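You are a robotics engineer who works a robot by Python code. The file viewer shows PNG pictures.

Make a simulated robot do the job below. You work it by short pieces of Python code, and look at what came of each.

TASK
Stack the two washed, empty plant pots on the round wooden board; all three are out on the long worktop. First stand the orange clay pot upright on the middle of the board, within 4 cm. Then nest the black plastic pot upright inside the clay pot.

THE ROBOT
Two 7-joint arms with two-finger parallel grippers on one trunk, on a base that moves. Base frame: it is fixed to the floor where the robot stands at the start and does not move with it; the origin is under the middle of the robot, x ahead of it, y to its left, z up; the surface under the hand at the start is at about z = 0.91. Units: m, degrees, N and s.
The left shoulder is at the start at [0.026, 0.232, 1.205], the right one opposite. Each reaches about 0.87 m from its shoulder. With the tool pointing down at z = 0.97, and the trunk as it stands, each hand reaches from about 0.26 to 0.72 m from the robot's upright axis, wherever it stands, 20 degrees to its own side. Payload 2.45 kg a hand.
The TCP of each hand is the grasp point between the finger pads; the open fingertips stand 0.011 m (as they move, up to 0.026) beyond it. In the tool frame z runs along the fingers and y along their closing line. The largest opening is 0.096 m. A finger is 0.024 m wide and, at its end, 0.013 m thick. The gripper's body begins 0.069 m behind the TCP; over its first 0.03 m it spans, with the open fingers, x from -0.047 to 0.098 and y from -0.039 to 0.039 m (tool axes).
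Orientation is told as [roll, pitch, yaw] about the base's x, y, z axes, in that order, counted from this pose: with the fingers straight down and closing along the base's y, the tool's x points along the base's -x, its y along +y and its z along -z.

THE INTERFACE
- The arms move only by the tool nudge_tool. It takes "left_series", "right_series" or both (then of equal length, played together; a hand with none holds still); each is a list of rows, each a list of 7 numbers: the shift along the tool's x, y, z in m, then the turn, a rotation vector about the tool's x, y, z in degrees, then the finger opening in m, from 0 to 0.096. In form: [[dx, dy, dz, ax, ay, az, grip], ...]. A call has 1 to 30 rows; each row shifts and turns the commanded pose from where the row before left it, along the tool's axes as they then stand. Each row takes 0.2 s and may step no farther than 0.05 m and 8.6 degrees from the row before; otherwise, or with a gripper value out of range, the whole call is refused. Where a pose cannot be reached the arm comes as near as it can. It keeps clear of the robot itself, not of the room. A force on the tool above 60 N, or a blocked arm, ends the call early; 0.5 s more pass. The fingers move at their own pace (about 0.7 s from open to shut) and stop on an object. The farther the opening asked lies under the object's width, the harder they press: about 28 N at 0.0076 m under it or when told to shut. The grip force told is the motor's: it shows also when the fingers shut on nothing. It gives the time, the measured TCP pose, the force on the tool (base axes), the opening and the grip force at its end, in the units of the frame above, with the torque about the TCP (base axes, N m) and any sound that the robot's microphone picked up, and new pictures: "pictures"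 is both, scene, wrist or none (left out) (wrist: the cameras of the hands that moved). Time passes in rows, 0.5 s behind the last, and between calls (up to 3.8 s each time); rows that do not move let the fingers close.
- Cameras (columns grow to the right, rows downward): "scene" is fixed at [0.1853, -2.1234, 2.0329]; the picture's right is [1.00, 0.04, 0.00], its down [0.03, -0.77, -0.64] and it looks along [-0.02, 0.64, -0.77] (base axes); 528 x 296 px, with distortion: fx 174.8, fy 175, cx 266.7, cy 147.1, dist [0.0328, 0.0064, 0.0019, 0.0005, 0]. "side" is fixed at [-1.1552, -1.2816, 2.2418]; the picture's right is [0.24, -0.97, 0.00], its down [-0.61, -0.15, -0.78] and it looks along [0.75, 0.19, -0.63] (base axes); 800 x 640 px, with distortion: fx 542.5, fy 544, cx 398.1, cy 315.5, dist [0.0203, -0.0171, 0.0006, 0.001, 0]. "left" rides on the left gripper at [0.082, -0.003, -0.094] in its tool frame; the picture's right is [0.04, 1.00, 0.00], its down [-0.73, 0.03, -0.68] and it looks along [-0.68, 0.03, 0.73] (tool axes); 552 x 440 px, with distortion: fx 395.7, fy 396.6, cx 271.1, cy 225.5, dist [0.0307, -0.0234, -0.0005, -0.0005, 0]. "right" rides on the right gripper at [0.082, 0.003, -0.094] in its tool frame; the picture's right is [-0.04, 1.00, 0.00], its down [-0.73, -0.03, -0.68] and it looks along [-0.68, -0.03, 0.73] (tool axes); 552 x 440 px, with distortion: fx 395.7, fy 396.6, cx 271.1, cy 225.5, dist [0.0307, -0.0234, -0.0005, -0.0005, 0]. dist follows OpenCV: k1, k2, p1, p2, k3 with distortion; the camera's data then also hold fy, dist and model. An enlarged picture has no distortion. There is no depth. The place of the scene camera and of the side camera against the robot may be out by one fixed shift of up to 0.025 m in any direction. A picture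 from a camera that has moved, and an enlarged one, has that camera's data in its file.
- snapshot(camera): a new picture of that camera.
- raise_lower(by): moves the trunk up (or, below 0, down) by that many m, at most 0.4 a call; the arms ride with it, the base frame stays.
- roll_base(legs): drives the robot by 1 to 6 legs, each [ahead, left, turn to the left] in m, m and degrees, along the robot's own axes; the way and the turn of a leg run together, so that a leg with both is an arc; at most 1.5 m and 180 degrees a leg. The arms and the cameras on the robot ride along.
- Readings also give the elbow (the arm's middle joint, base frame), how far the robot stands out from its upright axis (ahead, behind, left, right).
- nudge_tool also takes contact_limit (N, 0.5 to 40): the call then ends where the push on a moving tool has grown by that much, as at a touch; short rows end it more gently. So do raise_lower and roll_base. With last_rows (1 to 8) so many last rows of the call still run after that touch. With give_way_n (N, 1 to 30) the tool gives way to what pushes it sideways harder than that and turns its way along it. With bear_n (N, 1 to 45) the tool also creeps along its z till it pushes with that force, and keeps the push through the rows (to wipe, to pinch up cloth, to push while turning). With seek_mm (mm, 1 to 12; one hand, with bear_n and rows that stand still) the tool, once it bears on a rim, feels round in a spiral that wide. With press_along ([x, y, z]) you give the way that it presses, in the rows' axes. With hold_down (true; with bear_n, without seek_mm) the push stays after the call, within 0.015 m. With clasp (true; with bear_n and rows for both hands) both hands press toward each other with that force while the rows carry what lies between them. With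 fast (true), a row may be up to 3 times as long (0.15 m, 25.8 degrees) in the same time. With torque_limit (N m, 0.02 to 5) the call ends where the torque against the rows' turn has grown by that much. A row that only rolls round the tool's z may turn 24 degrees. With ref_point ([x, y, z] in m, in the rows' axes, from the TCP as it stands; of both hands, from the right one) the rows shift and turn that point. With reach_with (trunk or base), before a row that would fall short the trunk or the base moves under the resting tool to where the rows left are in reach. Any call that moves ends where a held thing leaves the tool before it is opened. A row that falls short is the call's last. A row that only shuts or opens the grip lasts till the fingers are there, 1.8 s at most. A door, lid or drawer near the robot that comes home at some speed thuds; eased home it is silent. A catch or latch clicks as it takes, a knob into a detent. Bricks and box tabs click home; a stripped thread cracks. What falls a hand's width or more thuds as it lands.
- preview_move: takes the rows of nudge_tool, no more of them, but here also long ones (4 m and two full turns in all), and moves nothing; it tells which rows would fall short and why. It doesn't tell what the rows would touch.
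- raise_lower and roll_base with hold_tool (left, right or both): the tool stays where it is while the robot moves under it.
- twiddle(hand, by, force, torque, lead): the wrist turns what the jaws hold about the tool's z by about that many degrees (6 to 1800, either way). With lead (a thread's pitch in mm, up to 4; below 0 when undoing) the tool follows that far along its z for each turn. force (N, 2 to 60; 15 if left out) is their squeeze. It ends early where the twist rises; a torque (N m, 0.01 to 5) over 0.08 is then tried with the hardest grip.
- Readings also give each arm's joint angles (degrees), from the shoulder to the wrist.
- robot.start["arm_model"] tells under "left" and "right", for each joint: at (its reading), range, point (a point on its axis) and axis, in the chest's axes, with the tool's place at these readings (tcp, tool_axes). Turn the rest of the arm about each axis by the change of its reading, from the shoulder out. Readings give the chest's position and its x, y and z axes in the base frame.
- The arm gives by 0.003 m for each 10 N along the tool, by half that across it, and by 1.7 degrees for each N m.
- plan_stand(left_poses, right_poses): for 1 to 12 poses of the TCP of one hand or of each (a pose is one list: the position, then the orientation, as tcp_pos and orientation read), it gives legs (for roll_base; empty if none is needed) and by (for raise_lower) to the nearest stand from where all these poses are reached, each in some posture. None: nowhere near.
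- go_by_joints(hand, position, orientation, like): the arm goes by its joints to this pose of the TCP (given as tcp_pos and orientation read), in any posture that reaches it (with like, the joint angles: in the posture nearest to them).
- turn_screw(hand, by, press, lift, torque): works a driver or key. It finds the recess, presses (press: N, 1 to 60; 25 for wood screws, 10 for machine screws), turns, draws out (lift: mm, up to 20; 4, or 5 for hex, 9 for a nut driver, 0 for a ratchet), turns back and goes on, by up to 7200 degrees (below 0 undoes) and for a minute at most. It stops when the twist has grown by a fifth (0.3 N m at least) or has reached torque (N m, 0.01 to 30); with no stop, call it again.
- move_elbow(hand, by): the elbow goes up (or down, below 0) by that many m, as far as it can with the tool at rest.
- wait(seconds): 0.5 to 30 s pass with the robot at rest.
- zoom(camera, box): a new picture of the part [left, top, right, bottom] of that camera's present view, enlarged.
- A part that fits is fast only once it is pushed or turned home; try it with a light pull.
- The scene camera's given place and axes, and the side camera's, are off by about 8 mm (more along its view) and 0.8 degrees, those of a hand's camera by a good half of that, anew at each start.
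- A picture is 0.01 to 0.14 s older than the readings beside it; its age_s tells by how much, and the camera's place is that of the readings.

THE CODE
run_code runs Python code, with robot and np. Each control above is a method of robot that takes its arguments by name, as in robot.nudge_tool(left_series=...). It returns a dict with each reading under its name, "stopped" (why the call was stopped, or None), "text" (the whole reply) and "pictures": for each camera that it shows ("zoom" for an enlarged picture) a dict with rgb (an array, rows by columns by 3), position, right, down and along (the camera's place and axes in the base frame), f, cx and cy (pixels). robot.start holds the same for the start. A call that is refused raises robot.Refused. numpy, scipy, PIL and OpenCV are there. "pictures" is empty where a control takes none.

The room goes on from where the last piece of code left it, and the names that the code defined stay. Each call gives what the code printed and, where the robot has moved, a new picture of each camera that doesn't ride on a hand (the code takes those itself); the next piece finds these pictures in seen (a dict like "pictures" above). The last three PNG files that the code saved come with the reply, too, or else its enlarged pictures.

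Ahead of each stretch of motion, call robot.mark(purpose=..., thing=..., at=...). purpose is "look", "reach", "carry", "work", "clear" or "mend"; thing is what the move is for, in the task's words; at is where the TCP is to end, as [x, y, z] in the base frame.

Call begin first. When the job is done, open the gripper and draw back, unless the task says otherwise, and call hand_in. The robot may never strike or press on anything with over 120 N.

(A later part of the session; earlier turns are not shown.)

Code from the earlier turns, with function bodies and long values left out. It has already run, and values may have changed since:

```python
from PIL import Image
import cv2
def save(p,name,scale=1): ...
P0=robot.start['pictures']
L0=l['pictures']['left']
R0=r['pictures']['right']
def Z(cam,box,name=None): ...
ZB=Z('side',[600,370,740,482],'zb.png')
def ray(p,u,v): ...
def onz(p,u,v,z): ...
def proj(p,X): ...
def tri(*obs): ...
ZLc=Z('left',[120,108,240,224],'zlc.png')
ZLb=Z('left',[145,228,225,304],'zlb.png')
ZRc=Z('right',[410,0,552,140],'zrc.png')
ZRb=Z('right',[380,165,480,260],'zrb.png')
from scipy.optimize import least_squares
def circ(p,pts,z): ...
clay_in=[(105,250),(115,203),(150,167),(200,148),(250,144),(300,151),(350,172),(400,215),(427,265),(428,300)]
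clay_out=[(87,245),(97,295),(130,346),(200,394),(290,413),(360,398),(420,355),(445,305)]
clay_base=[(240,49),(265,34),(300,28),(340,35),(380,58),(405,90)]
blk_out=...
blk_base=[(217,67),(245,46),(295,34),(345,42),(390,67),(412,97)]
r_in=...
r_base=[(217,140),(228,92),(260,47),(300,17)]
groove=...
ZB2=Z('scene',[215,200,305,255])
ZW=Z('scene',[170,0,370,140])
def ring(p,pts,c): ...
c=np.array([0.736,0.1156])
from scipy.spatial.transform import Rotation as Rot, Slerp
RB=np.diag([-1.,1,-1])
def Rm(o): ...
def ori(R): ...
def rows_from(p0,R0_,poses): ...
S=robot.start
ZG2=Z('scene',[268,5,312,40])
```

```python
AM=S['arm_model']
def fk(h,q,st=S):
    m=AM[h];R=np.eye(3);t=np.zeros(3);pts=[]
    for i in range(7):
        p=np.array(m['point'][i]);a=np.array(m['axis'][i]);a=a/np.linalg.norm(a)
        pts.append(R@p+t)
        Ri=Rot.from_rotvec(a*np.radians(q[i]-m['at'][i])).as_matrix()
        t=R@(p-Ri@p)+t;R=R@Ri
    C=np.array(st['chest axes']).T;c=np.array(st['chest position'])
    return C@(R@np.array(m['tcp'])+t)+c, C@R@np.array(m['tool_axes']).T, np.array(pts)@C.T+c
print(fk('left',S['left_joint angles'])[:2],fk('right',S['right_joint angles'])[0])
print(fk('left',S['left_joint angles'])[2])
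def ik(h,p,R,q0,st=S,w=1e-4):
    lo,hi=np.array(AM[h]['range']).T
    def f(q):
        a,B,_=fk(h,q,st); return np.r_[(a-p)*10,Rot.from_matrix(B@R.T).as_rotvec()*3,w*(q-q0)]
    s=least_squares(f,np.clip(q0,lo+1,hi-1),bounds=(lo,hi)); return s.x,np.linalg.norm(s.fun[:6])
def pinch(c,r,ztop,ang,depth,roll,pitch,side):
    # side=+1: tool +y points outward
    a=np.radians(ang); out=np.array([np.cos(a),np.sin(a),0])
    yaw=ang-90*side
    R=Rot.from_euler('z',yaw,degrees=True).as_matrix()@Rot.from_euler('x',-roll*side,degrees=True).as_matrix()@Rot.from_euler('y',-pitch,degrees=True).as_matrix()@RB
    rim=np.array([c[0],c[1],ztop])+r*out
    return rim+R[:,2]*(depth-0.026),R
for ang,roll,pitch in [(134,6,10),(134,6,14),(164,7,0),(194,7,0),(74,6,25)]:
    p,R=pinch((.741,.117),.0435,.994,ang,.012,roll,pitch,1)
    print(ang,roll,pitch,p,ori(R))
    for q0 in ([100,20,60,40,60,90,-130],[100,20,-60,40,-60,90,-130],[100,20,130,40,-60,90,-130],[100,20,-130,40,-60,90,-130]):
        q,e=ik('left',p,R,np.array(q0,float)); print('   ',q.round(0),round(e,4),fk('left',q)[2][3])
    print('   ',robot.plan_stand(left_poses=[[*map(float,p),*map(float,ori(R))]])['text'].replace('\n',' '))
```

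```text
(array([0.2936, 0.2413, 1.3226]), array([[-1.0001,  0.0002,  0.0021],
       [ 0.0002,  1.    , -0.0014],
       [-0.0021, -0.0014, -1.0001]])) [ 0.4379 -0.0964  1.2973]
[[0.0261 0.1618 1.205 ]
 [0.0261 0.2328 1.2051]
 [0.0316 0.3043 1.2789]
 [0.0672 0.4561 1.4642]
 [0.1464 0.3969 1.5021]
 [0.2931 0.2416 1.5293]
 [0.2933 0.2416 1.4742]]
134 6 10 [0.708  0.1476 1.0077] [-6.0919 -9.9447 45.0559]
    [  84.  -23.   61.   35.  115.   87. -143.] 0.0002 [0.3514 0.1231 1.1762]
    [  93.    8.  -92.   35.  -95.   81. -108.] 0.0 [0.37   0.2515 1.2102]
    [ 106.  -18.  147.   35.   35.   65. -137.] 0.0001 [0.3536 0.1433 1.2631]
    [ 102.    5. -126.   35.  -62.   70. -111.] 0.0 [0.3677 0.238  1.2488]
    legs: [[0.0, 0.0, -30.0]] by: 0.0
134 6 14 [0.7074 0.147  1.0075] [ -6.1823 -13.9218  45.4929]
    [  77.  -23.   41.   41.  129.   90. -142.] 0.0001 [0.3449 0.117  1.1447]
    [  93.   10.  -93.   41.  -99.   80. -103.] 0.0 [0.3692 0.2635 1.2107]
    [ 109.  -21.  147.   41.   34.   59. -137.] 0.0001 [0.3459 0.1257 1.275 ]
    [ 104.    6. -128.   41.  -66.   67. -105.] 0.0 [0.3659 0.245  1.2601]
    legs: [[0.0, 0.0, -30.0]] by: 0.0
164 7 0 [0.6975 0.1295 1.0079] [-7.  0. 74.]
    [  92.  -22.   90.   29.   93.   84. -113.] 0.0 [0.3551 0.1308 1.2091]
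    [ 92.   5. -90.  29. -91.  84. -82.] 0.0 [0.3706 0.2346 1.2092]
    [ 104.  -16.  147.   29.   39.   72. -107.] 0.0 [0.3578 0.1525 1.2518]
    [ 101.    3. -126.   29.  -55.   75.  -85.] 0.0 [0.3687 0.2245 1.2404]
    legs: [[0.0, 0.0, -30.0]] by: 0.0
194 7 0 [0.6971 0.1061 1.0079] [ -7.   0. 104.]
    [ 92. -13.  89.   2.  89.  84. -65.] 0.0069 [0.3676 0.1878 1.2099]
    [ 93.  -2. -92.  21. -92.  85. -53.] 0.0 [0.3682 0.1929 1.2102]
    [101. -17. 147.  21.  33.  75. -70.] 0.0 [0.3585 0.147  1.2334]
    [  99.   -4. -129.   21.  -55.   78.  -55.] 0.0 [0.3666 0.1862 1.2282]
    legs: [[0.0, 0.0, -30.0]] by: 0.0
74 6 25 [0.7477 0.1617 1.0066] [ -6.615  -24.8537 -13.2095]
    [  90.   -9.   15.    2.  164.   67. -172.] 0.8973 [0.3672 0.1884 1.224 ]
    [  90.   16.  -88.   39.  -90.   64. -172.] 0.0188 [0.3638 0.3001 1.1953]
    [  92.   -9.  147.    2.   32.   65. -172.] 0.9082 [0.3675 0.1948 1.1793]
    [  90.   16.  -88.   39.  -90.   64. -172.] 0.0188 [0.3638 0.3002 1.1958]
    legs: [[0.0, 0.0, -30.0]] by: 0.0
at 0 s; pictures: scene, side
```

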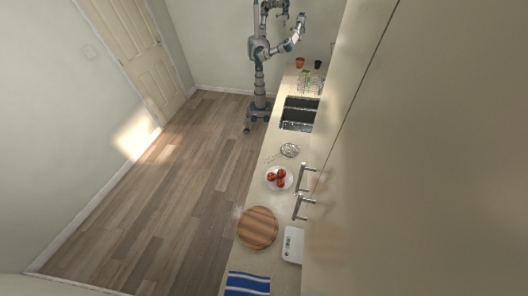

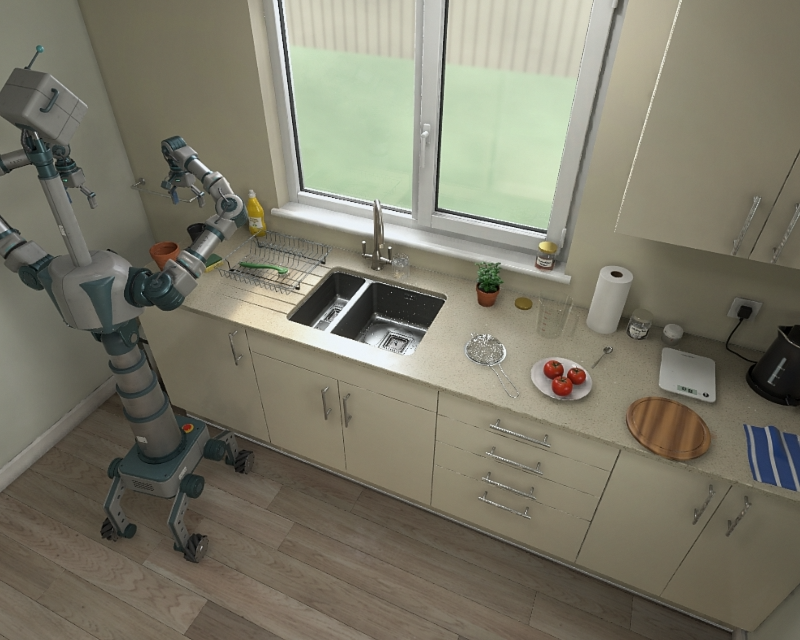

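```python
for ang,roll,pitch in [(134,5,8),(134,5,10),(134,5,14),(140,5,10)]:
    p,R=pinch((.741,.117),.0435,.994,ang,.012,roll,pitch,1)
    print(ang,roll,pitch,robot.preview_move(left_series=rows_from(S['left_tcp_pos'],Rm(S['left_orientation']),[(p,R,.04)]))['text'])
p,R=pinch((.741,.117),.0435,.994,134,.012,5,12,1)
pre=p-R[:,2]*.07
q1,e=ik('left',pre,R,np.array([110,20,-110,45,-70,80,-105.]));print(pre,q1,e)
q0=np.array(S['left_joint angles'])
for s in np.linspace(0,1,11):
    a,B,J=fk('left',q0+(q1-q0)*s); print(round(s,1),a,ori(B).round(0),J[3],J[5])
for ang in (-90,-80,-70):
    p,R=pinch((.5185,.138),.054,1.016,ang,.024,2,0,-1)
    q,e=ik('right',p,R,np.array(S['right_joint angles']));print(ang,p,ori(R),q.round(0),e,fk('right',q)[2][3])
```

```text
134 5 8 left hand would fall short: row 1 (row 1: joint 1, 2 at its end (1 is at the shoulder); short by 0.179 m and 15.0 degrees; another posture of the arm reaches the last pose; with reach_with the robot looks for a place from which the rows are in reach)
134 5 10 left hand would fall short: row 1 (row 1: joint 1, 2 at its end (1 is at the shoulder); short by 0.179 m and 15.0 degrees; another posture of the arm reaches the last pose; with reach_with the robot looks for a place from which the rows are in reach)
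134 5 14 left hand would fall short: row 1 (row 1: joint 1, 2 at its end (1 is at the shoulder); short by 0.176 m and 16.0 degrees; another posture of the arm reaches the last pose; with reach_with the robot looks for a place from which the rows are in reach)
140 5 10 left hand would fall short: row 1 (row 1: joint 1, 2 at its end (1 is at the shoulder); short by 0.179 m and 18.0 degrees; another posture of the arm reaches the last pose; with reach_with the robot looks for a place from which the rows are in reach)
[0.6932 0.1413 1.0759] [ 106.4557    8.8094 -113.7813   42.3609  -74.7217   78.9877 -104.4174] 5.59927304667925e-06
0.0 [0.2936 0.2413 1.3226] [-0. -0. -0.] [0.0672 0.4561 1.4642] [0.2931 0.2416 1.5293]
0.1 [0.3229 0.3369 1.3345] [-16.  -3.  19.] [0.0294 0.5118 1.407 ] [0.2938 0.387  1.5328]
0.2 [0.3472 0.4242 1.3056] [-30.   2.  33.] [0.0162 0.5518 1.3346] [0.2949 0.5148 1.4838]
0.3 [0.3809 0.4782 1.2415] [-40.  12.  42.] [0.0314 0.573  1.259 ] [0.3174 0.5998 1.396 ]
0.4 [0.4296 0.4833 1.1613] [-45.  23.  45.] [0.0732 0.5738 1.193 ] [0.3694 0.6275 1.2964]
0.5 [0.4871 0.4396 1.0868] [-44.  33.  45.] [0.1346 0.5546 1.1473] [0.4432 0.5975 1.2126]
0.6 [0.5408 0.3627 1.0319] [-38.  37.  45.] [0.205  0.5171 1.1286] [0.5214 0.5219 1.1622]
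0.7 [0.583  0.2771 1.    ] [-28.  35.  45.] [0.2721 0.4646 1.1382] [0.587  0.4202 1.149 ]
0.8 [0.6167 0.2063 0.9912] [-18.  26.  46.] [0.325  0.401  1.1723] [0.6306 0.3122 1.168 ]
0.9 [0.6521 0.1623 1.0116] [-10.  10.  46.] [0.3559 0.3307 1.2231] [0.651  0.2119 1.2122]
1.0 [0.6932 0.1413 1.0759] [ -5. -12.  45.] [0.3612 0.2578 1.2807] [0.6501 0.1241 1.2772]
-90 [0.5185 0.0839 1.018 ] [2. 0. 0.] [  95.    0.  -91.   68.  -86.   88. -113.] 1.2426661129184409e-05 [ 0.3691 -0.2043  1.2234]
-80 [0.5279 0.0848 1.018 ] [ 2.  0. 10.] [  95.   -1.  -91.   64.  -85.   88. -125.] 1.704910268130745e-05 [ 0.3685 -0.1971  1.2226]
-70 [0.537  0.0872 1.018 ] [ 2.  0. 20.] [  95.   -2.  -91.   60.  -85.   89. -137.] 2.3798440081833715e-05 [ 0.3674 -0.1873  1.222 ]
at 0 s; pictures: scene, side
```

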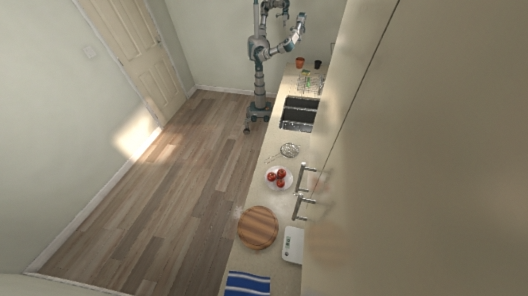

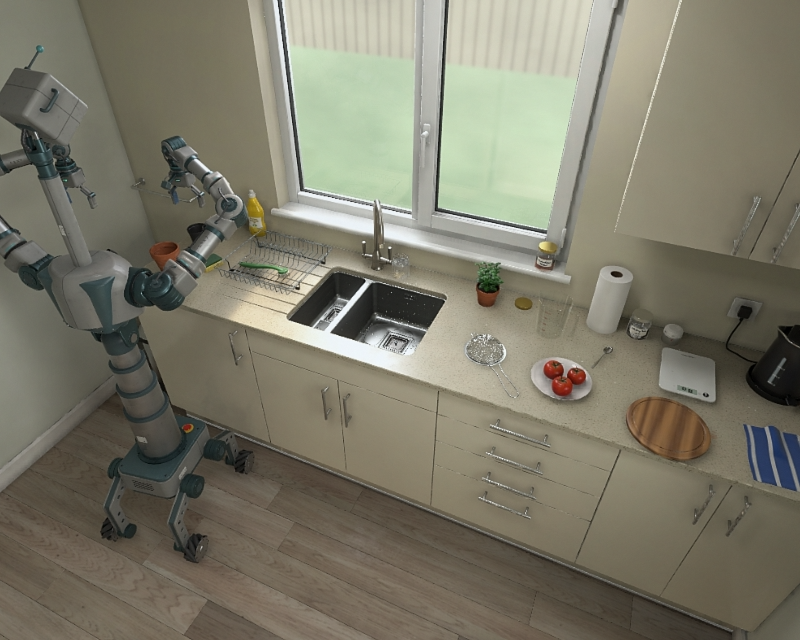

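```python
from math import comb
ST=dict(S)
def upd(r):
    global ST
    ST={**ST,**{k:v for k,v in r.items() if k!='pictures'}}; return r
def cur(h): return np.array(ST[h+'_tcp_pos'],float),Rm(ST[h+'_orientation'])
def path(h,ctrl,R1,g0,g1,n,rot=(0,1),gr=(0,1),start=None):
    p0,R0_=start or cur(h)
    C=np.array([p0]+[np.array(c,float) for c in ctrl]);k=len(C)-1
    t=np.linspace(0,1,400);B=sum(comb(k,i)*((1-t)**(k-i)*t**i)[:,None]*C[i] for i in range(k+1))
    L=np.r_[0,np.cumsum(np.linalg.norm(np.diff(B,axis=0),axis=1))]
    v=np.minimum(1,np.minimum(np.arange(n)+.6,n-np.arange(n)-.4)/max(1,min(3,n/3)));s=np.cumsum(v)/v.sum()
    sl=Slerp([0,1],Rot.from_matrix([R0_,R1]));out=[]
    for x in s:
        p=np.array([np.interp(x*L[-1],L,B[:,j]) for j in range(3)])
        a=np.clip((x-rot[0])/(rot[1]-rot[0]),0,1);b=np.clip((x-gr[0])/(gr[1]-gr[0]),0,1)
        out.append((p,sl(a).as_matrix(),g0+(g1-g0)*b))
    return out
def rows(h,poses): return rows_from(*cur(h),poses)
def chk(rw):
    a=np.array(rw);print(len(rw),'rows, max step',np.linalg.norm(a[:,:3],axis=1).max().round(4),np.linalg.norm(a[:,3:6],axis=1).max().round(2))
def draw(p,rings,name,scale=2):
    im=cv2.resize(p['rgb'],None,fx=scale,fy=scale,interpolation=cv2.INTER_CUBIC)
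    for c,r,*ax in rings:
        a=np.linspace(0,2*np.pi,60);X=np.stack([r*np.cos(a),r*np.sin(a),0*a],1)
        if ax: X=X@Rot.align_vectors([ax[0]],[[0,0,1]])[0].as_matrix().T
        for u,v in proj(p,X+c): cv2.circle(im,(int((u+.5)*scale),int((v+.5)*scale)),1,(0,255,0),-1)
    Image.fromarray(im).save(name)
pg,Rg=pinch((.5185,.138),.054,1.016,-90,.024,2,0,-1)
pre=pg-Rg[:,2]*.065
rw=rows('right',path('right',[pre+[0,-.01,.09],pre],Rg,.096,.04,11));chk(rw)
print(robot.preview_move(right_series=rw)['text'])
robot.mark(purpose='reach',thing='orange clay pot',at=pg.tolist())
r=upd(robot.nudge_tool(right_series=rw,pictures='wrist'));print(r['text'])
R1=r['pictures']['right']
draw(R1,[((.5185,.138,1.016),.052),((.5185,.138,1.016),.057),((.5185,.138,.912),.036),((.741,.117,.994),.0445),((.741,.117,.912),.032)],'r1.png')
```

```text
11 rows, max step 0.0359 0.24
every row is in reach
time_s: 2.7
left_tcp_pos: [0.2977, 0.2421, 1.3205]
left_orientation: [-0.1, 0.1, 0.0]
left_wrist_force: [-0.4, 0.0, 0.3]
left_torque: [0.01, -0.05, 0.01]
left_finger_gap: 0.0959
left_gripper_force: 0.2
left_joint angles: [-2.5, 136.2, 43.8, 112.0, -33.6, 97.1, -133.3]
left_elbow: [0.0673, 0.4546, 1.465]
right_tcp_pos: [0.5194, 0.0834, 1.0807]
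right_orientation: [2.1, 0.1, 0.0]
right_wrist_force: [-0.9, -0.3, 0.2]
right_torque: [0.03, 0.0, 0.05]
right_finger_gap: 0.0417
right_gripper_force: 0.1
right_joint angles: [106.5, 0.5, -97.7, 67.8, -72.7, 86.8, -114.0]
right_elbow: [0.3575, -0.2051, 1.2893]
right joints allow a turn about the tool's z of: [310.0, -60.0]
trunk travel left (down, up): [-0.372, 0.195]
robot x, y, heading: [-0.0014, 0.003, -0.2]
stands out: [0.569, 0.276, 0.539, 0.287]
chest position: [0.0106, 0.0031, 1.2036]
chest axes: [[0.9994, 0.0, -0.0332], [0.0, 1.0, -0.0022], [0.0332, 0.0022, 0.9994]]
at 3 s; pictures: scene, side, r1.png
```

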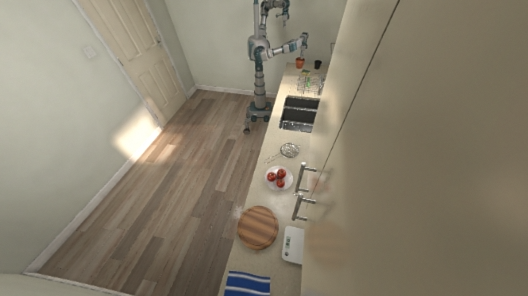

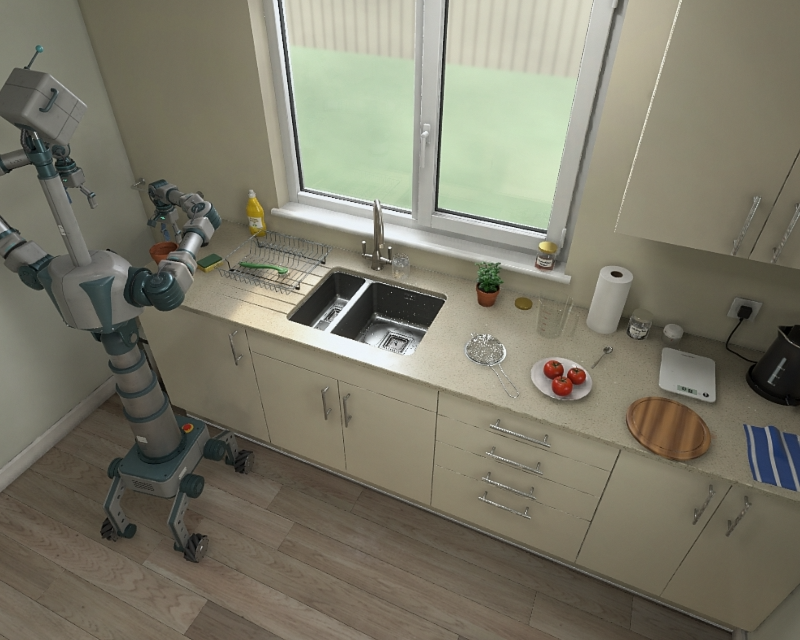

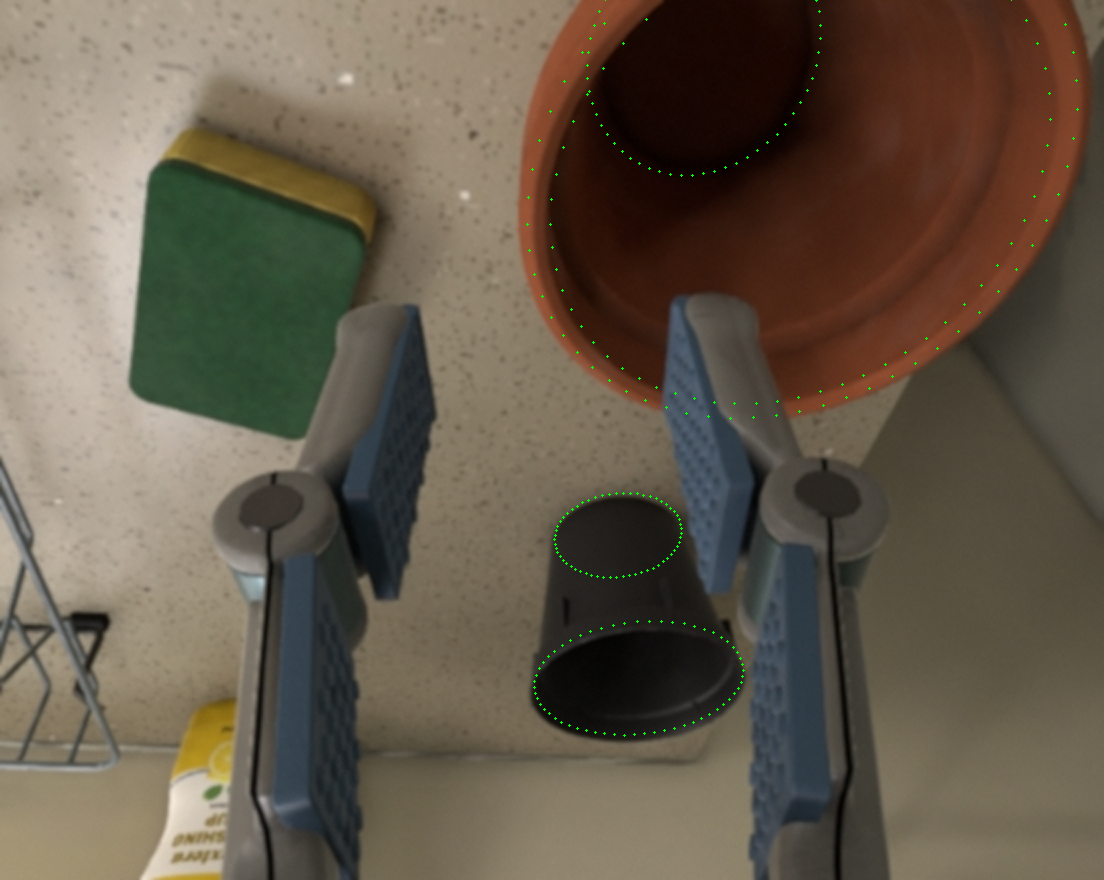

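```python
h=lambda L:[(u/2-.5,v/2-.5) for u,v in L]
r1_in=h([(549,210),(562,130),(600,55),(660,3),(562,300),(605,362),(655,392),(810,399),(900,368),(980,305),(1035,220),(1058,120),(1045,30)])
for z in (1.01,1.015,1.02,1.025): print(z,circ(R1,r1_in,z),circ(ZRc,r_in,z))
ZRb1=Z('right',[250,235,390,385]);save(ZRb1,'zrb1.png',2)
ZS1=Z('scene',[286,42,326,72]); save(ZS1,'zs1.png',2)
p,R=cur('right')
for nm,(u,v),sx,sy in [('L near',(418,307),1,-1),('L far',(437,415),-1,-1),('R near',(672,298),1,1),('R far',(664,407),-1,1)]:
    o,d=ray(R1,u/2-.5,v/2-.5);o=R.T@(o-p);d=R.T@d
    print(nm,o+d*(sx*.012-o[0])/d[0],o+d*(sy*.0208-o[1])/d[1])
```

```text
1.01 (array([0.522 , 0.1408]), np.float64(0.055814515761593984), np.float64(0.0006803303378507782)) (array([0.5229, 0.1454]), np.float64(0.05368936744385001), np.float64(0.0004276506770652767))
1.015 (array([0.5194, 0.139 ]), np.float64(0.05412419123822888), np.float64(0.000659726754027333)) (array([0.5208, 0.1423]), np.float64(0.05298012877220257), np.float64(0.0004220013946733824))
1.02 (array([0.5169, 0.1373]), np.float64(0.05243386671486426), np.float64(0.0006391231702038572)) (array([0.5186, 0.1392]), np.float64(0.05227089010055272), np.float64(0.00041635211228151784))
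1.025 (array([0.5143, 0.1355]), np.float64(0.050743542191494476), np.float64(0.000618519586380402)) (array([0.5165, 0.1361]), np.float64(0.0515616514289021), np.float64(0.0004107028298896309))
L near [ 0.012  -0.0217  0.0181] [ 0.0147 -0.0208  0.0138]
L far [-0.012  -0.0218  0.0189] [-0.0079 -0.0208  0.0141]
R near [0.012  0.0201 0.0181] [0.0094 0.0208 0.0223]
R far [-0.012   0.0205  0.0192] [-0.0136  0.0208  0.0212]
at 3 s; pictures: zrb1.png, zs1.png
```

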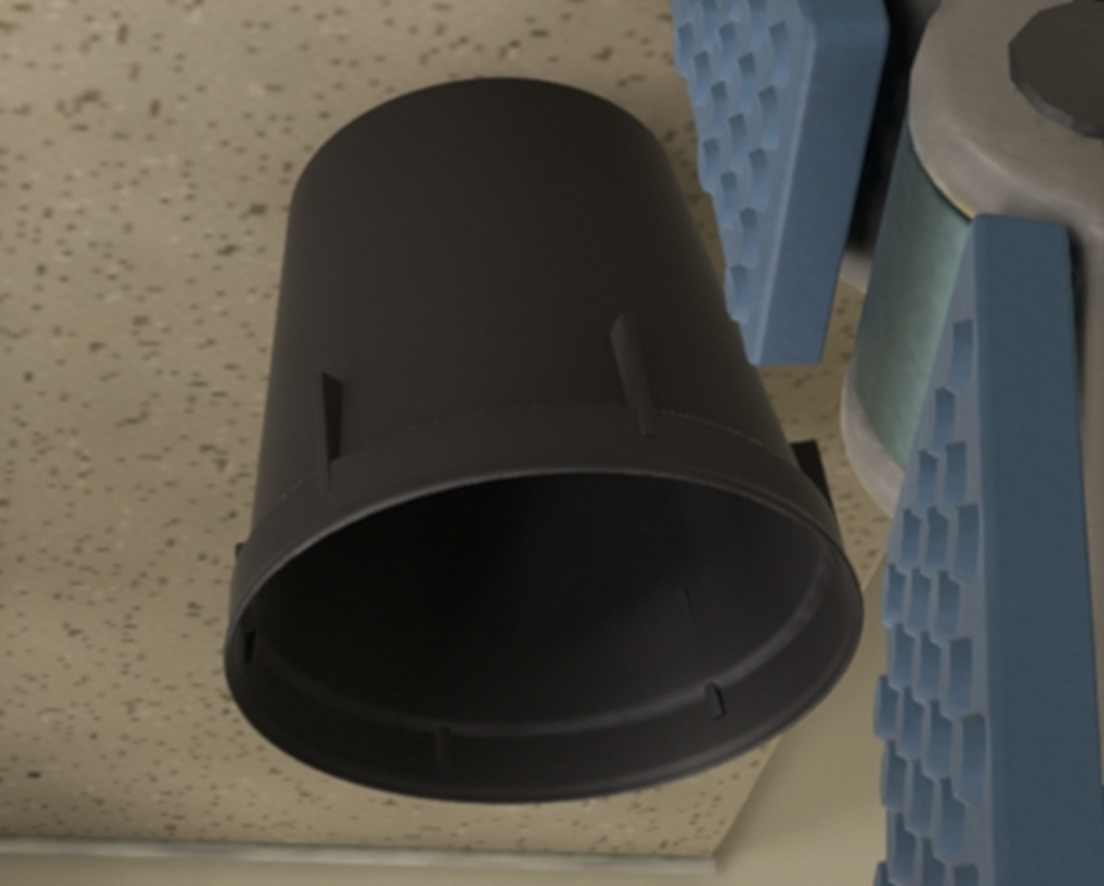

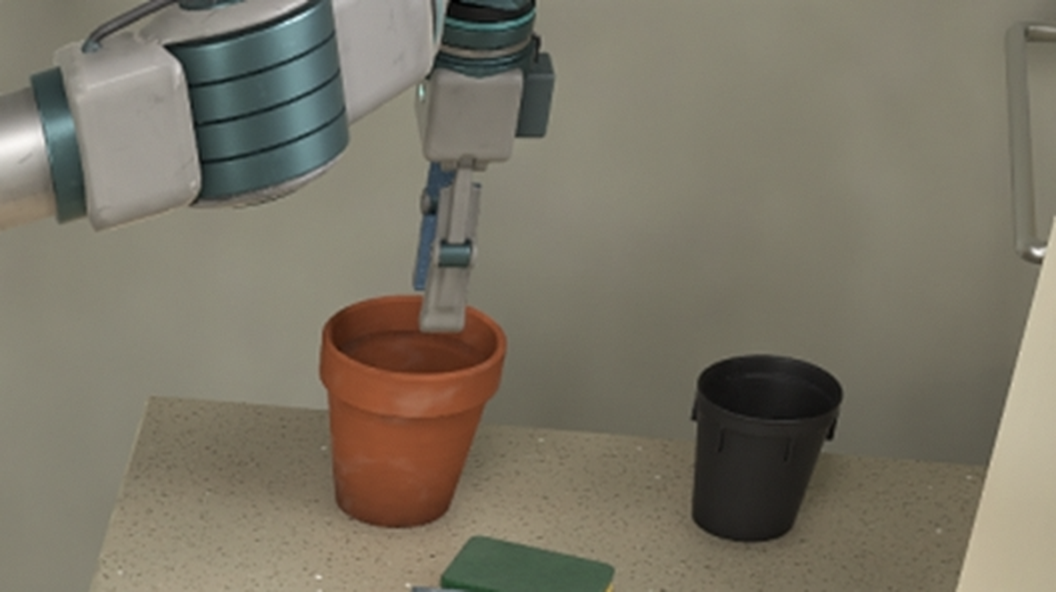

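```python
p=np.array(S['right_tcp_pos']);R=Rm(S['right_orientation'])
for nm,(u,v),sx in [('L near',(175,272),1),('L far',(204,357),-1),('R near',(650,258),1),('R far',(623,345),-1)]:
    o,d=ray(R0,u/1.5-.5,v/1.5-.5);o=R.T@(o-p);d=R.T@d; print(nm,o+d*(sx*.012-o[0])/d[0])
p=np.array(S['left_tcp_pos']);R=Rm(S['left_orientation'])
for nm,(u,v),sx in [('L near',(174,242),1),('L far',(197,328),-1),('R near',(623,257),1),('R far',(594,340),-1)]:
    o,d=ray(L0,u/1.5-.5,v/1.5-.5);o=R.T@(o-p);d=R.T@d; print('left',nm,o+d*(sx*.012-o[0])/d[0])
print('step',ring(R1,h([(590,295),(640,332),(790,348),(860,320),(930,262),(975,190),(995,110),(990,40)]),np.array([.517,.1375])))
pg,Rg=pinch((.5175,.138),.054,1.016,-90,.0205,2,0,-1)
ps=path('right',[pg],Rg,.04,.026,5)
rw=rows('right',ps)+[[0,0,0,0,0,0,0.0]];chk(rw)
robot.mark(purpose='reach',thing='orange clay pot',at=pg.tolist())
r=upd(robot.nudge_tool(right_series=rw,pictures='wrist'));print(r['text'])
R2=r['pictures']['right']; GR=cur('right')
draw(R2,[((.517,.1375,1.020),.0523),((.517,.1375,1.020),.057)],'r2.png')
ZS2=Z('scene',[286,42,326,72]); save(ZS2,'zs2.png',2)
ZL2=Z('left',[70,90,260,250]); save(ZL2,'zl2.png',2)
```

```text
L near [ 0.012  -0.0442  0.0029]
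L far [-0.012  -0.0451  0.0034]
R near [0.012  0.0489 0.0021]
R far [-0.012   0.0489  0.0031]
left L near [ 0.012  -0.0473  0.0109]
left L far [-0.012  -0.0475  0.0113]
left R near [0.012  0.0462 0.0109]
left R far [-0.012   0.0462  0.0112]
step (array([1.0009, 0.0489]), np.float64(0.0005819682968589356))
6 rows, max step 0.0163 0.04
time_s: 4.5
left_tcp_pos: [0.2955, 0.2412, 1.3207]
left_orientation: [-0.1, 0.0, 0.0]
left_wrist_force: [0.8, 0.2, 0.2]
left_torque: [0.01, 0.01, 0.03]
left_finger_gap: 0.0959
left_gripper_force: 0.0
left_joint angles: [-2.8, 136.1, 43.6, 111.9, -33.9, 97.0, -133.5]
left_elbow: [0.066, 0.4552, 1.4639]
right_tcp_pos: [0.5149, 0.0802, 1.0351]
right_orientation: [2.3, -0.7, 0.0]
right_wrist_force: [-4.5, -4.5, 25.3]
right_torque: [0.07, -0.17, 0.0]
right_finger_gap: 0.0
right_gripper_force: 22.5
right_joint angles: [102.6, 1.1, -99.9, 70.2, -76.2, 82.4, -112.5]
right_elbow: [0.3645, -0.2084, 1.265]
right joints allow a turn about the tool's z of: [310.0, -60.0]
trunk travel left (down, up): [-0.372, 0.195]
robot x, y, heading: [-0.0015, 0.0029, -0.2]
stands out: [0.563, 0.276, 0.537, 0.292]
chest position: [0.0054, -0.0011, 1.2043]
chest axes: [[0.9996, 0.0, -0.0292], [0.0, 1.0, 0.0], [0.0292, 0.0, 0.9996]]
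at 4 s; pictures: scene, side, r2.png, zs2.png, zl2.png
```

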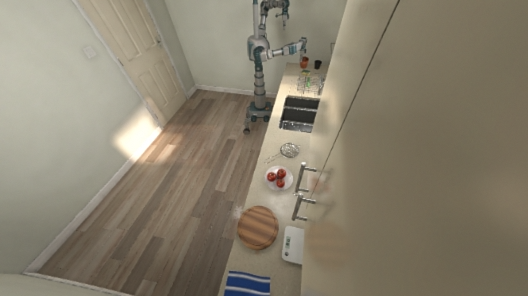

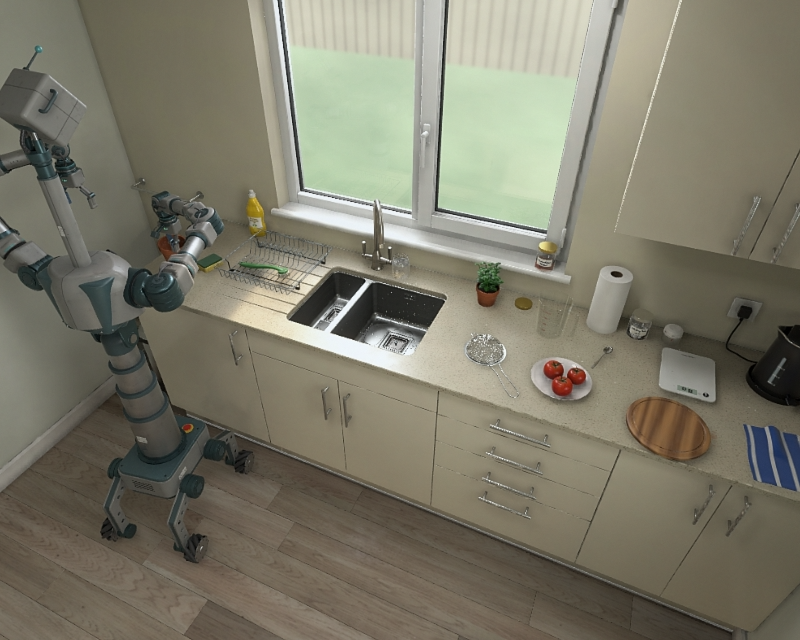

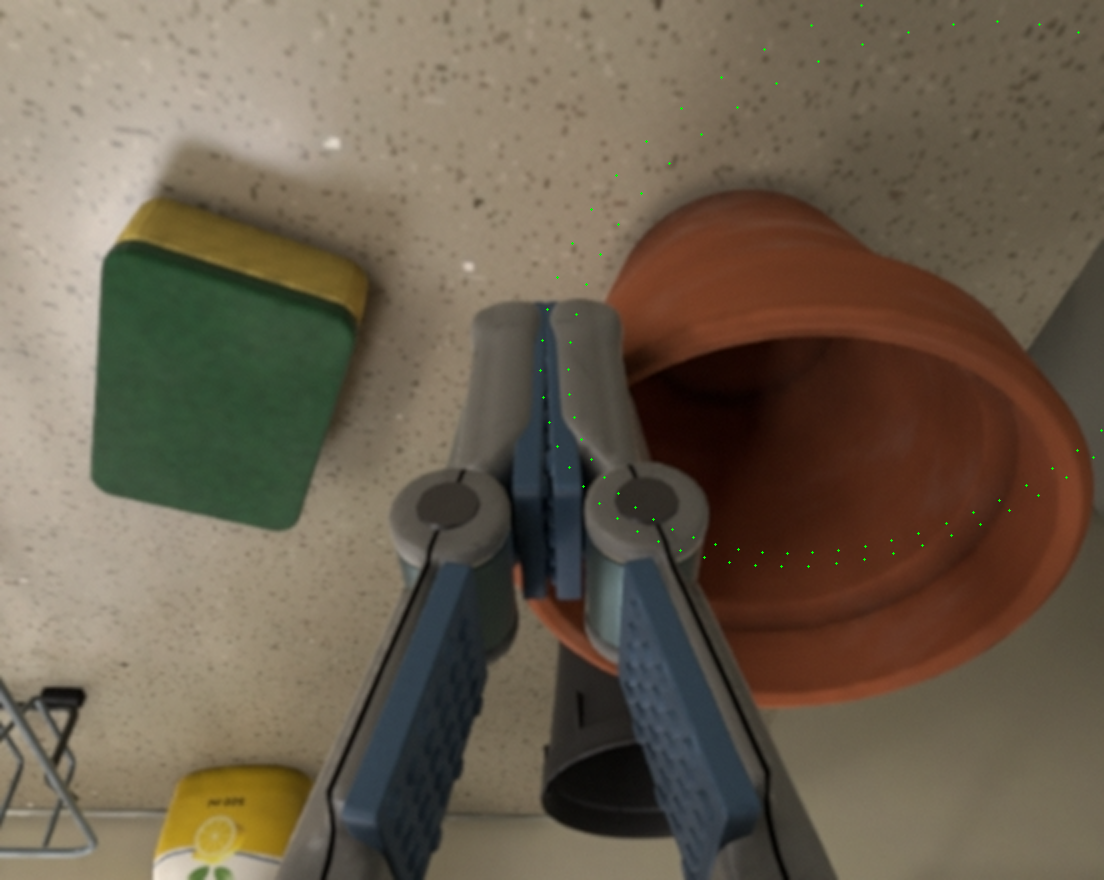

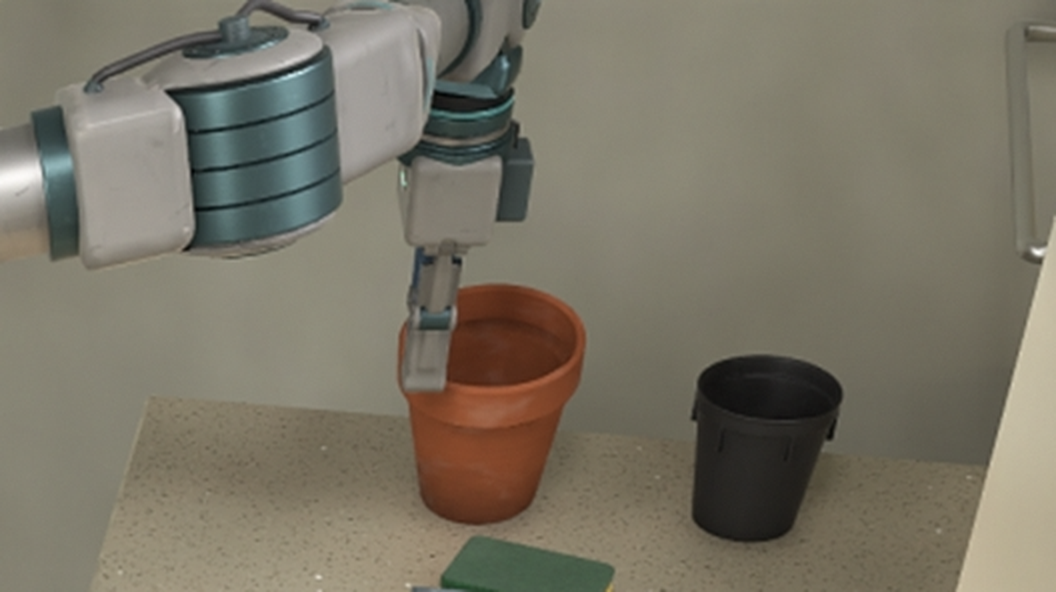

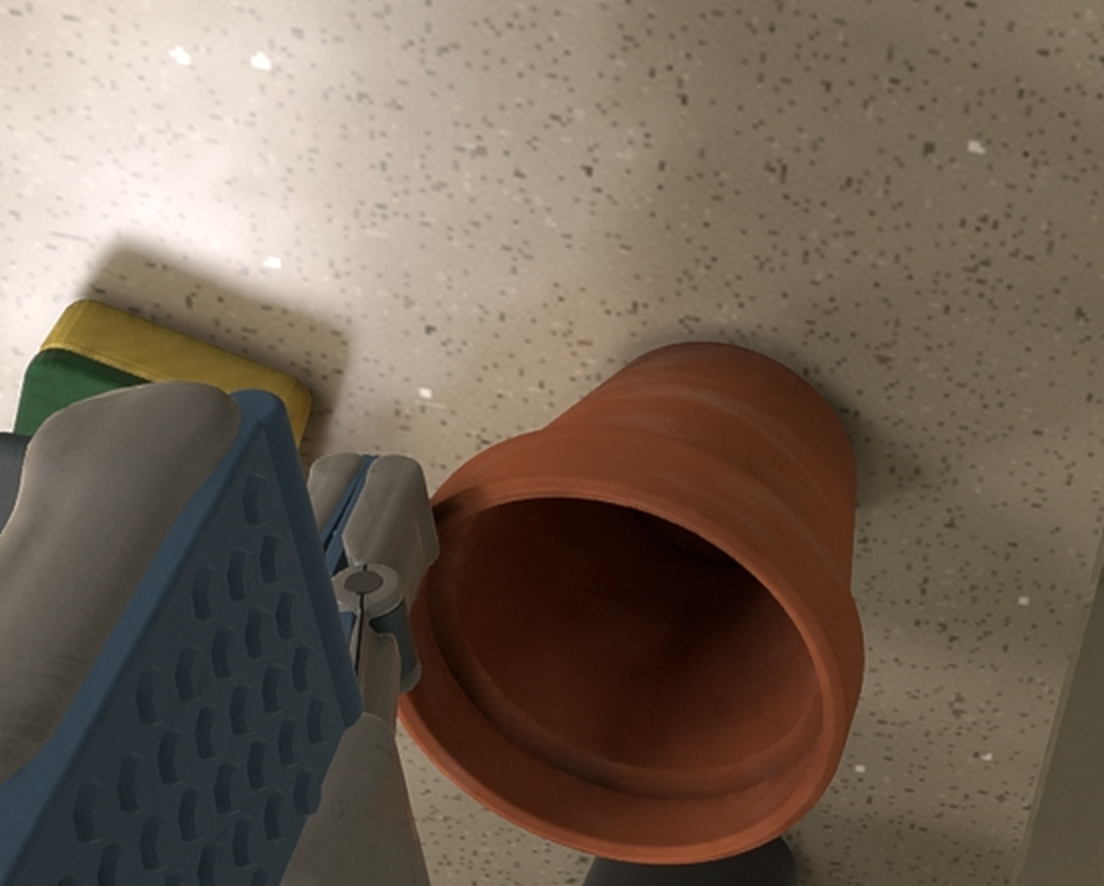

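```python
l2=h([(430,590),(450,535),(495,505),(560,497),(640,508),(720,545),(785,605),(820,680),(816,755),(775,817),(700,846),(610,842),(520,805),(450,745)])
l2b=h([(640,358),(670,346),(715,342),(770,358),(820,395),(848,440)])
print(circ(ZL2,l2,1.013),circ(ZL2,l2b,.911))
r2=h([(640,380),(720,348),(820,336),(920,352),(1000,392),(1050,455),(1058,520),(1025,590),(950,650),(860,683),(770,692)])
print(circ(R2,r2,1.020))
r=robot.snapshot(camera='right');print(r['pictures']['right']['position'],R2['position'])
print(np.abs(r['pictures']['right']['rgb'].astype(float)-R2['rgb']).mean())
```

```text
(array([0.5665, 0.1262]), np.float64(0.05286979285769259), np.float64(0.002943210765227477)) (array([0.5708, 0.1362]), np.float64(0.03591207931813753), np.float64(0.0003030621646867413))
(array([0.5729, 0.1285]), np.float64(0.06057979338076031), np.float64(0.0026002008512336218))
[0.4324 0.08   1.128 ] [0.4324 0.08   1.128 ]
3.0466856060606062
at 4 s; pictures: none, as the robot has not moved
```

```python
def fit3(obs,r,c0):
    def f(q):
        n=np.array([q[3],q[4],1.]);n/=np.linalg.norm(n);out=[]
        for p,pts in obs:
            for u,v in pts:
                o,d=ray(p,u,v);X=o+d*((q[:3]-o)@n)/(d@n);out.append(np.linalg.norm(X-q[:3])-r)
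        return out
    s=least_squares(f,[*c0,0,0]);n=np.array([*s.x[3:],1]);n/=np.linalg.norm(n)
    return s.x[:3],n,round(float(np.degrees(np.arccos(n[2]))),1),float(np.std(s.fun))
print(fit3([(ZL2,l2)],.0521,(.56,.13,1.01)));print(fit3([(R2,r2)],.0521,(.56,.13,1.02)))
```

```text
(array([0.5756, 0.1232, 1.0019]), array([-0.1252, -0.1396,  0.9823]), 10.8, 0.000866369694184974)
(array([0.5645, 0.1286, 1.0222]), array([-0.0618, -0.1483,  0.987 ]), 9.2, 6.128201552553762e-05)
at 4 s; pictures: none, as the robot has not moved
```

```python
c0=np.array([.5166,.0835,1.0238])
way=[((0,0,.003),0),((0,0,.007),0),((0,0,.011),0),((0,0,.014),0),((0,0,.017),0),((0,0,.021),0),((.002,0,.029),0),((.012,0,.039),.04),((.030,.001,.044),.04),((.046,.001,.045),.04),((.053,.001,.045),.04)]
rw=rows_from(c0,Rg,[(c0+np.array(d),Rg,g) for d,g in way]);chk(rw)
robot.mark(purpose='mend',thing='orange clay pot',at=(c0+way[-1][0]).tolist())
r=upd(robot.nudge_tool(right_series=rw,pictures='wrist'));print(r['text'])
R3=robot.snapshot(camera='right')['pictures']['right']
draw(R3,[((.570,.139,1.020),.0523),((.570,.139,1.020),.057)],'r3.png')
ZS2=Z('scene',[286,42,326,72]); save(ZS2,'zs2.png',2)
ZL3=Z('left',[90,130,250,260]); draw(ZL3,[((.570,.137,1.0138),.0521),((.570,.137,.912),.037)],'zl3.png')
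```

```text
11 rows, max step 0.0187 0.0
time_s: 7.2
left_tcp_pos: [0.297, 0.242, 1.3205]
left_orientation: [-0.1, 0.1, 0.0]
left_wrist_force: [-0.2, 0.7, -0.1]
left_torque: [0.0, 0.01, 0.02]
left_finger_gap: 0.0959
left_gripper_force: 0.2
left_joint angles: [-2.4, 136.2, 43.8, 112.0, -33.6, 97.1, -133.2]
left_elbow: [0.0637, 0.4543, 1.4659]
right_tcp_pos: [0.5696, 0.0845, 1.0698]
right_orientation: [1.9, 0.1, 0.0]
right_wrist_force: [-0.3, -0.8, 0.0]
right_torque: [-0.01, 0.0, -0.02]
right_finger_gap: 0.0396
right_gripper_force: 0.0
right_joint angles: [103.2, -5.9, -97.9, 49.6, -74.4, 88.9, -125.2]
right_elbow: [0.3594, -0.1668, 1.2665]
right joints allow a turn about the tool's z of: [310.0, -40.0]
trunk travel left (down, up): [-0.372, 0.195]
robot x, y, heading: [-0.0014, 0.003, -0.2]
stands out: [0.622, 0.276, 0.539, 0.291]
chest position: [0.0104, 0.0029, 1.204]
chest axes: [[0.9995, -0.0001, -0.0331], [0.0, 1.0, -0.0023], [0.0331, 0.0023, 0.9994]]
at 7 s; pictures: scene, side, r3.png, zs2.png, zl3.png
```

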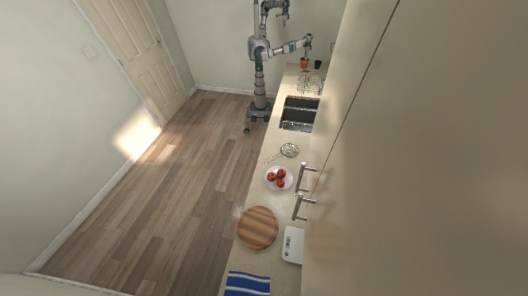

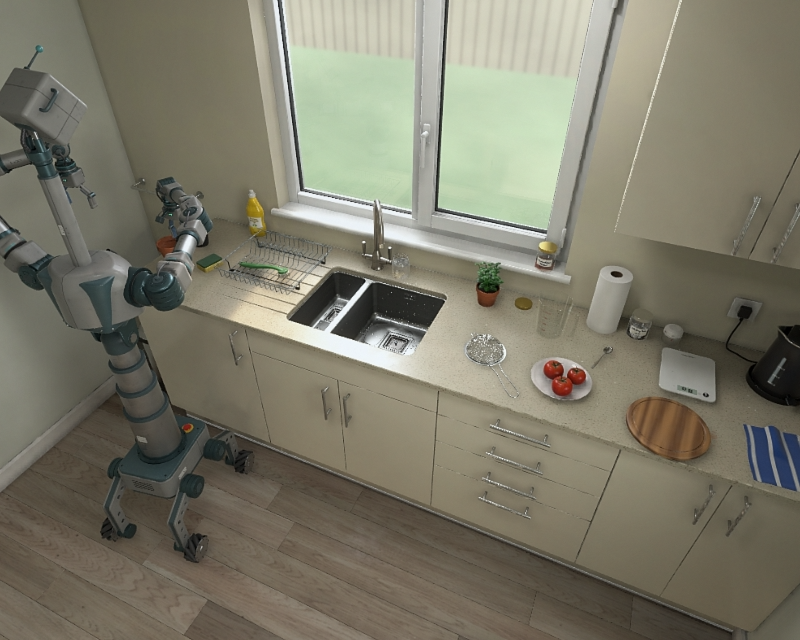

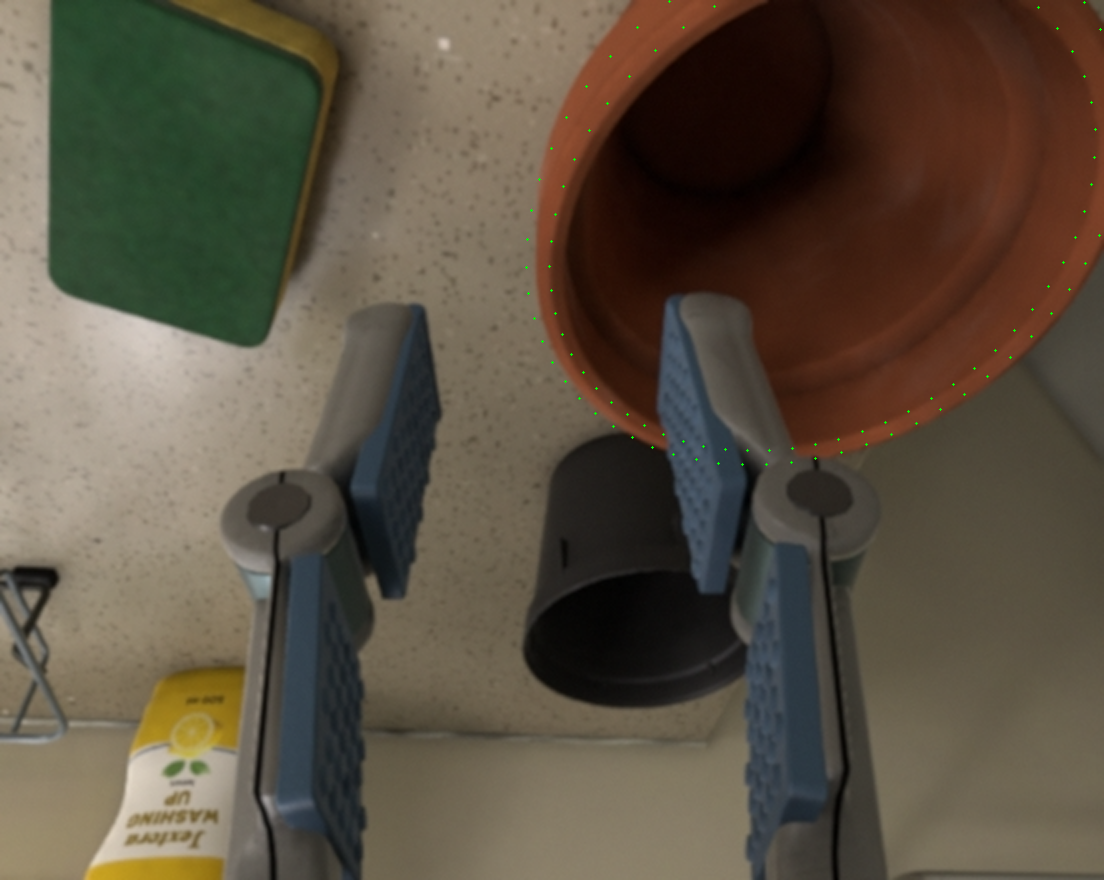

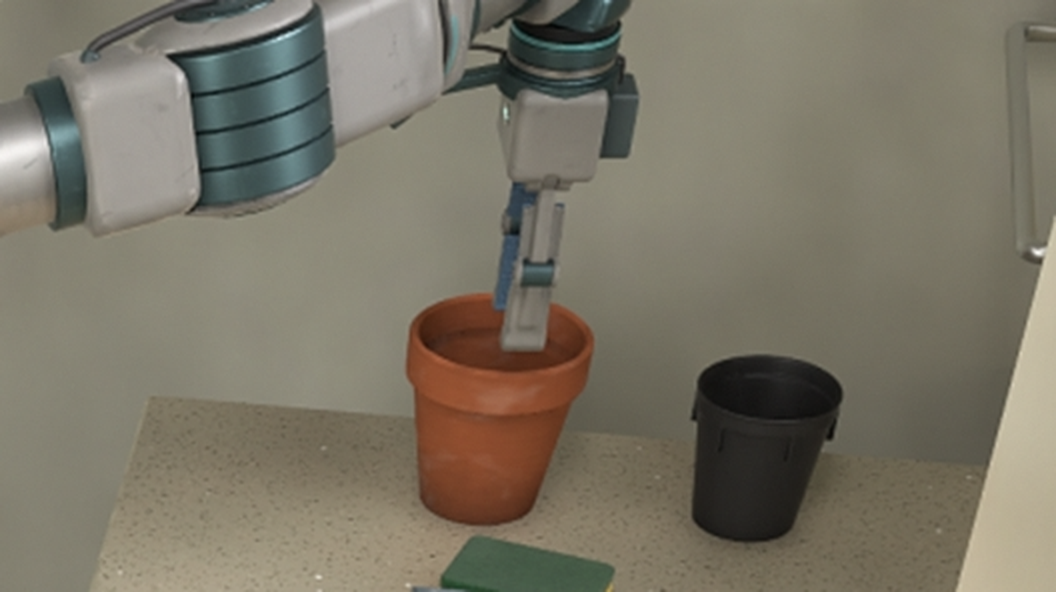

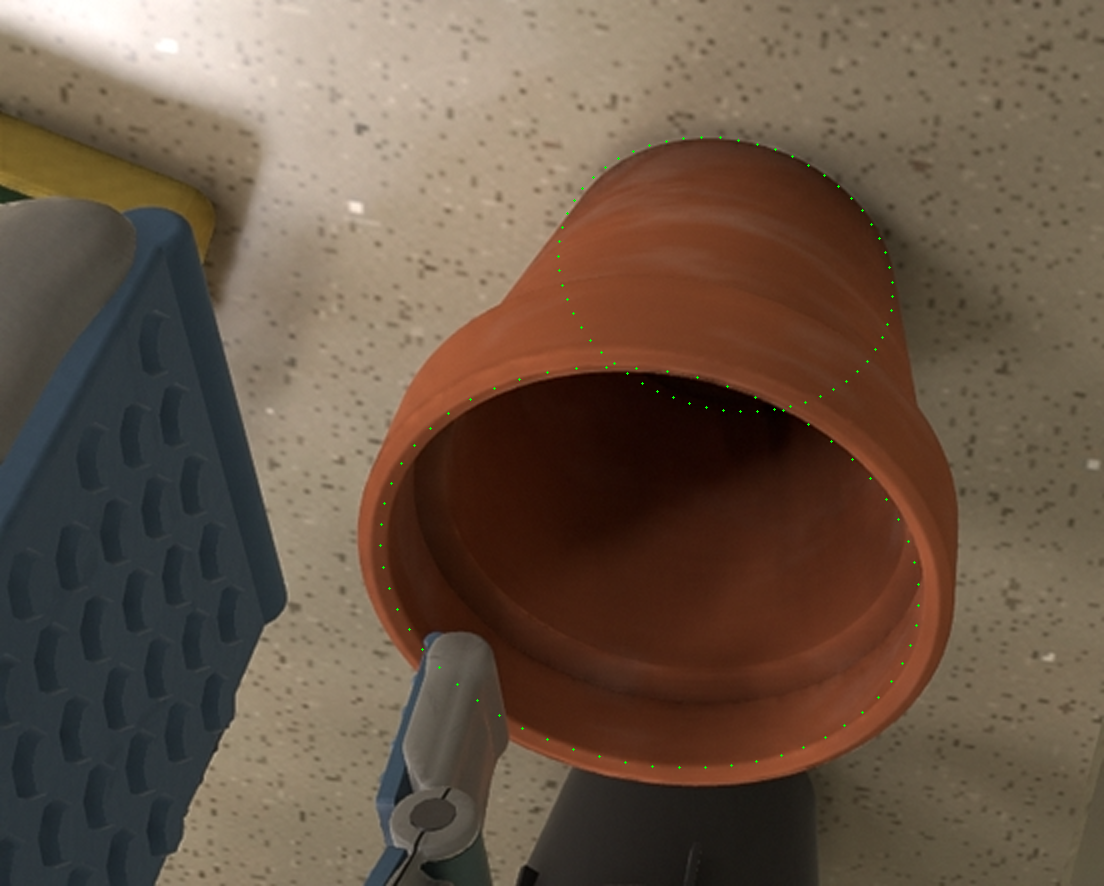

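```python
p,R=cur('right');print('tip px',(proj(ZL3,p+R@np.array([.012,.0198,.025]))+.5)*2)
pg,Rg=pinch((.571,.140),.054,1.013,-90,.020,2,0,-1)
rw=rows('right',path('right',[pg],Rg,.04,.04,5));chk(rw)
robot.mark(purpose='reach',thing='orange clay pot',at=pg.tolist())
r=upd(robot.nudge_tool(right_series=rw,contact_limit=5,pictures='wrist'));print(r['text'])
R4=r['pictures']['right']
draw(R4,[((.570,.141,1.020),.0523),((.570,.141,1.020),.057)],'r4.png')
ZL4=Z('left',[90,130,250,260]); draw(ZL4,[((.571,.138,1.0138),.0521),((.571,.138,.912),.037)],'zl4.png')
```

```text
tip px [[442.903  638.5428]]
5 rows, max step 0.014 0.04
time_s: 10.3
left_tcp_pos: [0.297, 0.2417, 1.3204]
left_orientation: [-0.1, 0.1, 0.0]
left_wrist_force: [0.4, -0.2, -0.6]
left_torque: [-0.01, 0.0, -0.01]
left_finger_gap: 0.0959
left_gripper_force: 0.0
left_joint angles: [-2.5, 136.2, 43.8, 112.0, -33.6, 97.1, -133.2]
left_elbow: [0.0637, 0.4543, 1.4659]
right_tcp_pos: [0.5711, 0.0843, 1.021]
right_orientation: [1.8, -0.2, -0.1]
right_wrist_force: [-0.2, -0.5, -0.2]
right_torque: [0.0, 0.03, -0.01]
right_finger_gap: 0.0396
right_gripper_force: 0.0
right_joint angles: [99.1, -5.7, -99.8, 50.7, -76.8, 84.8, -124.6]
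right_elbow: [0.3604, -0.1685, 1.2454]
right joints allow a turn about the tool's z of: [310.0, -40.0]
trunk travel left (down, up): [-0.372, 0.195]
robot x, y, heading: [-0.0014, 0.003, -0.2]
stands out: [0.623, 0.276, 0.539, 0.291]
chest position: [0.0104, 0.0027, 1.204]
chest axes: [[0.9995, -0.0001, -0.0331], [0.0, 1.0, -0.0021], [0.0331, 0.0021, 0.9995]]
at 10 s; pictures: scene, side, r4.png, zl4.png
```

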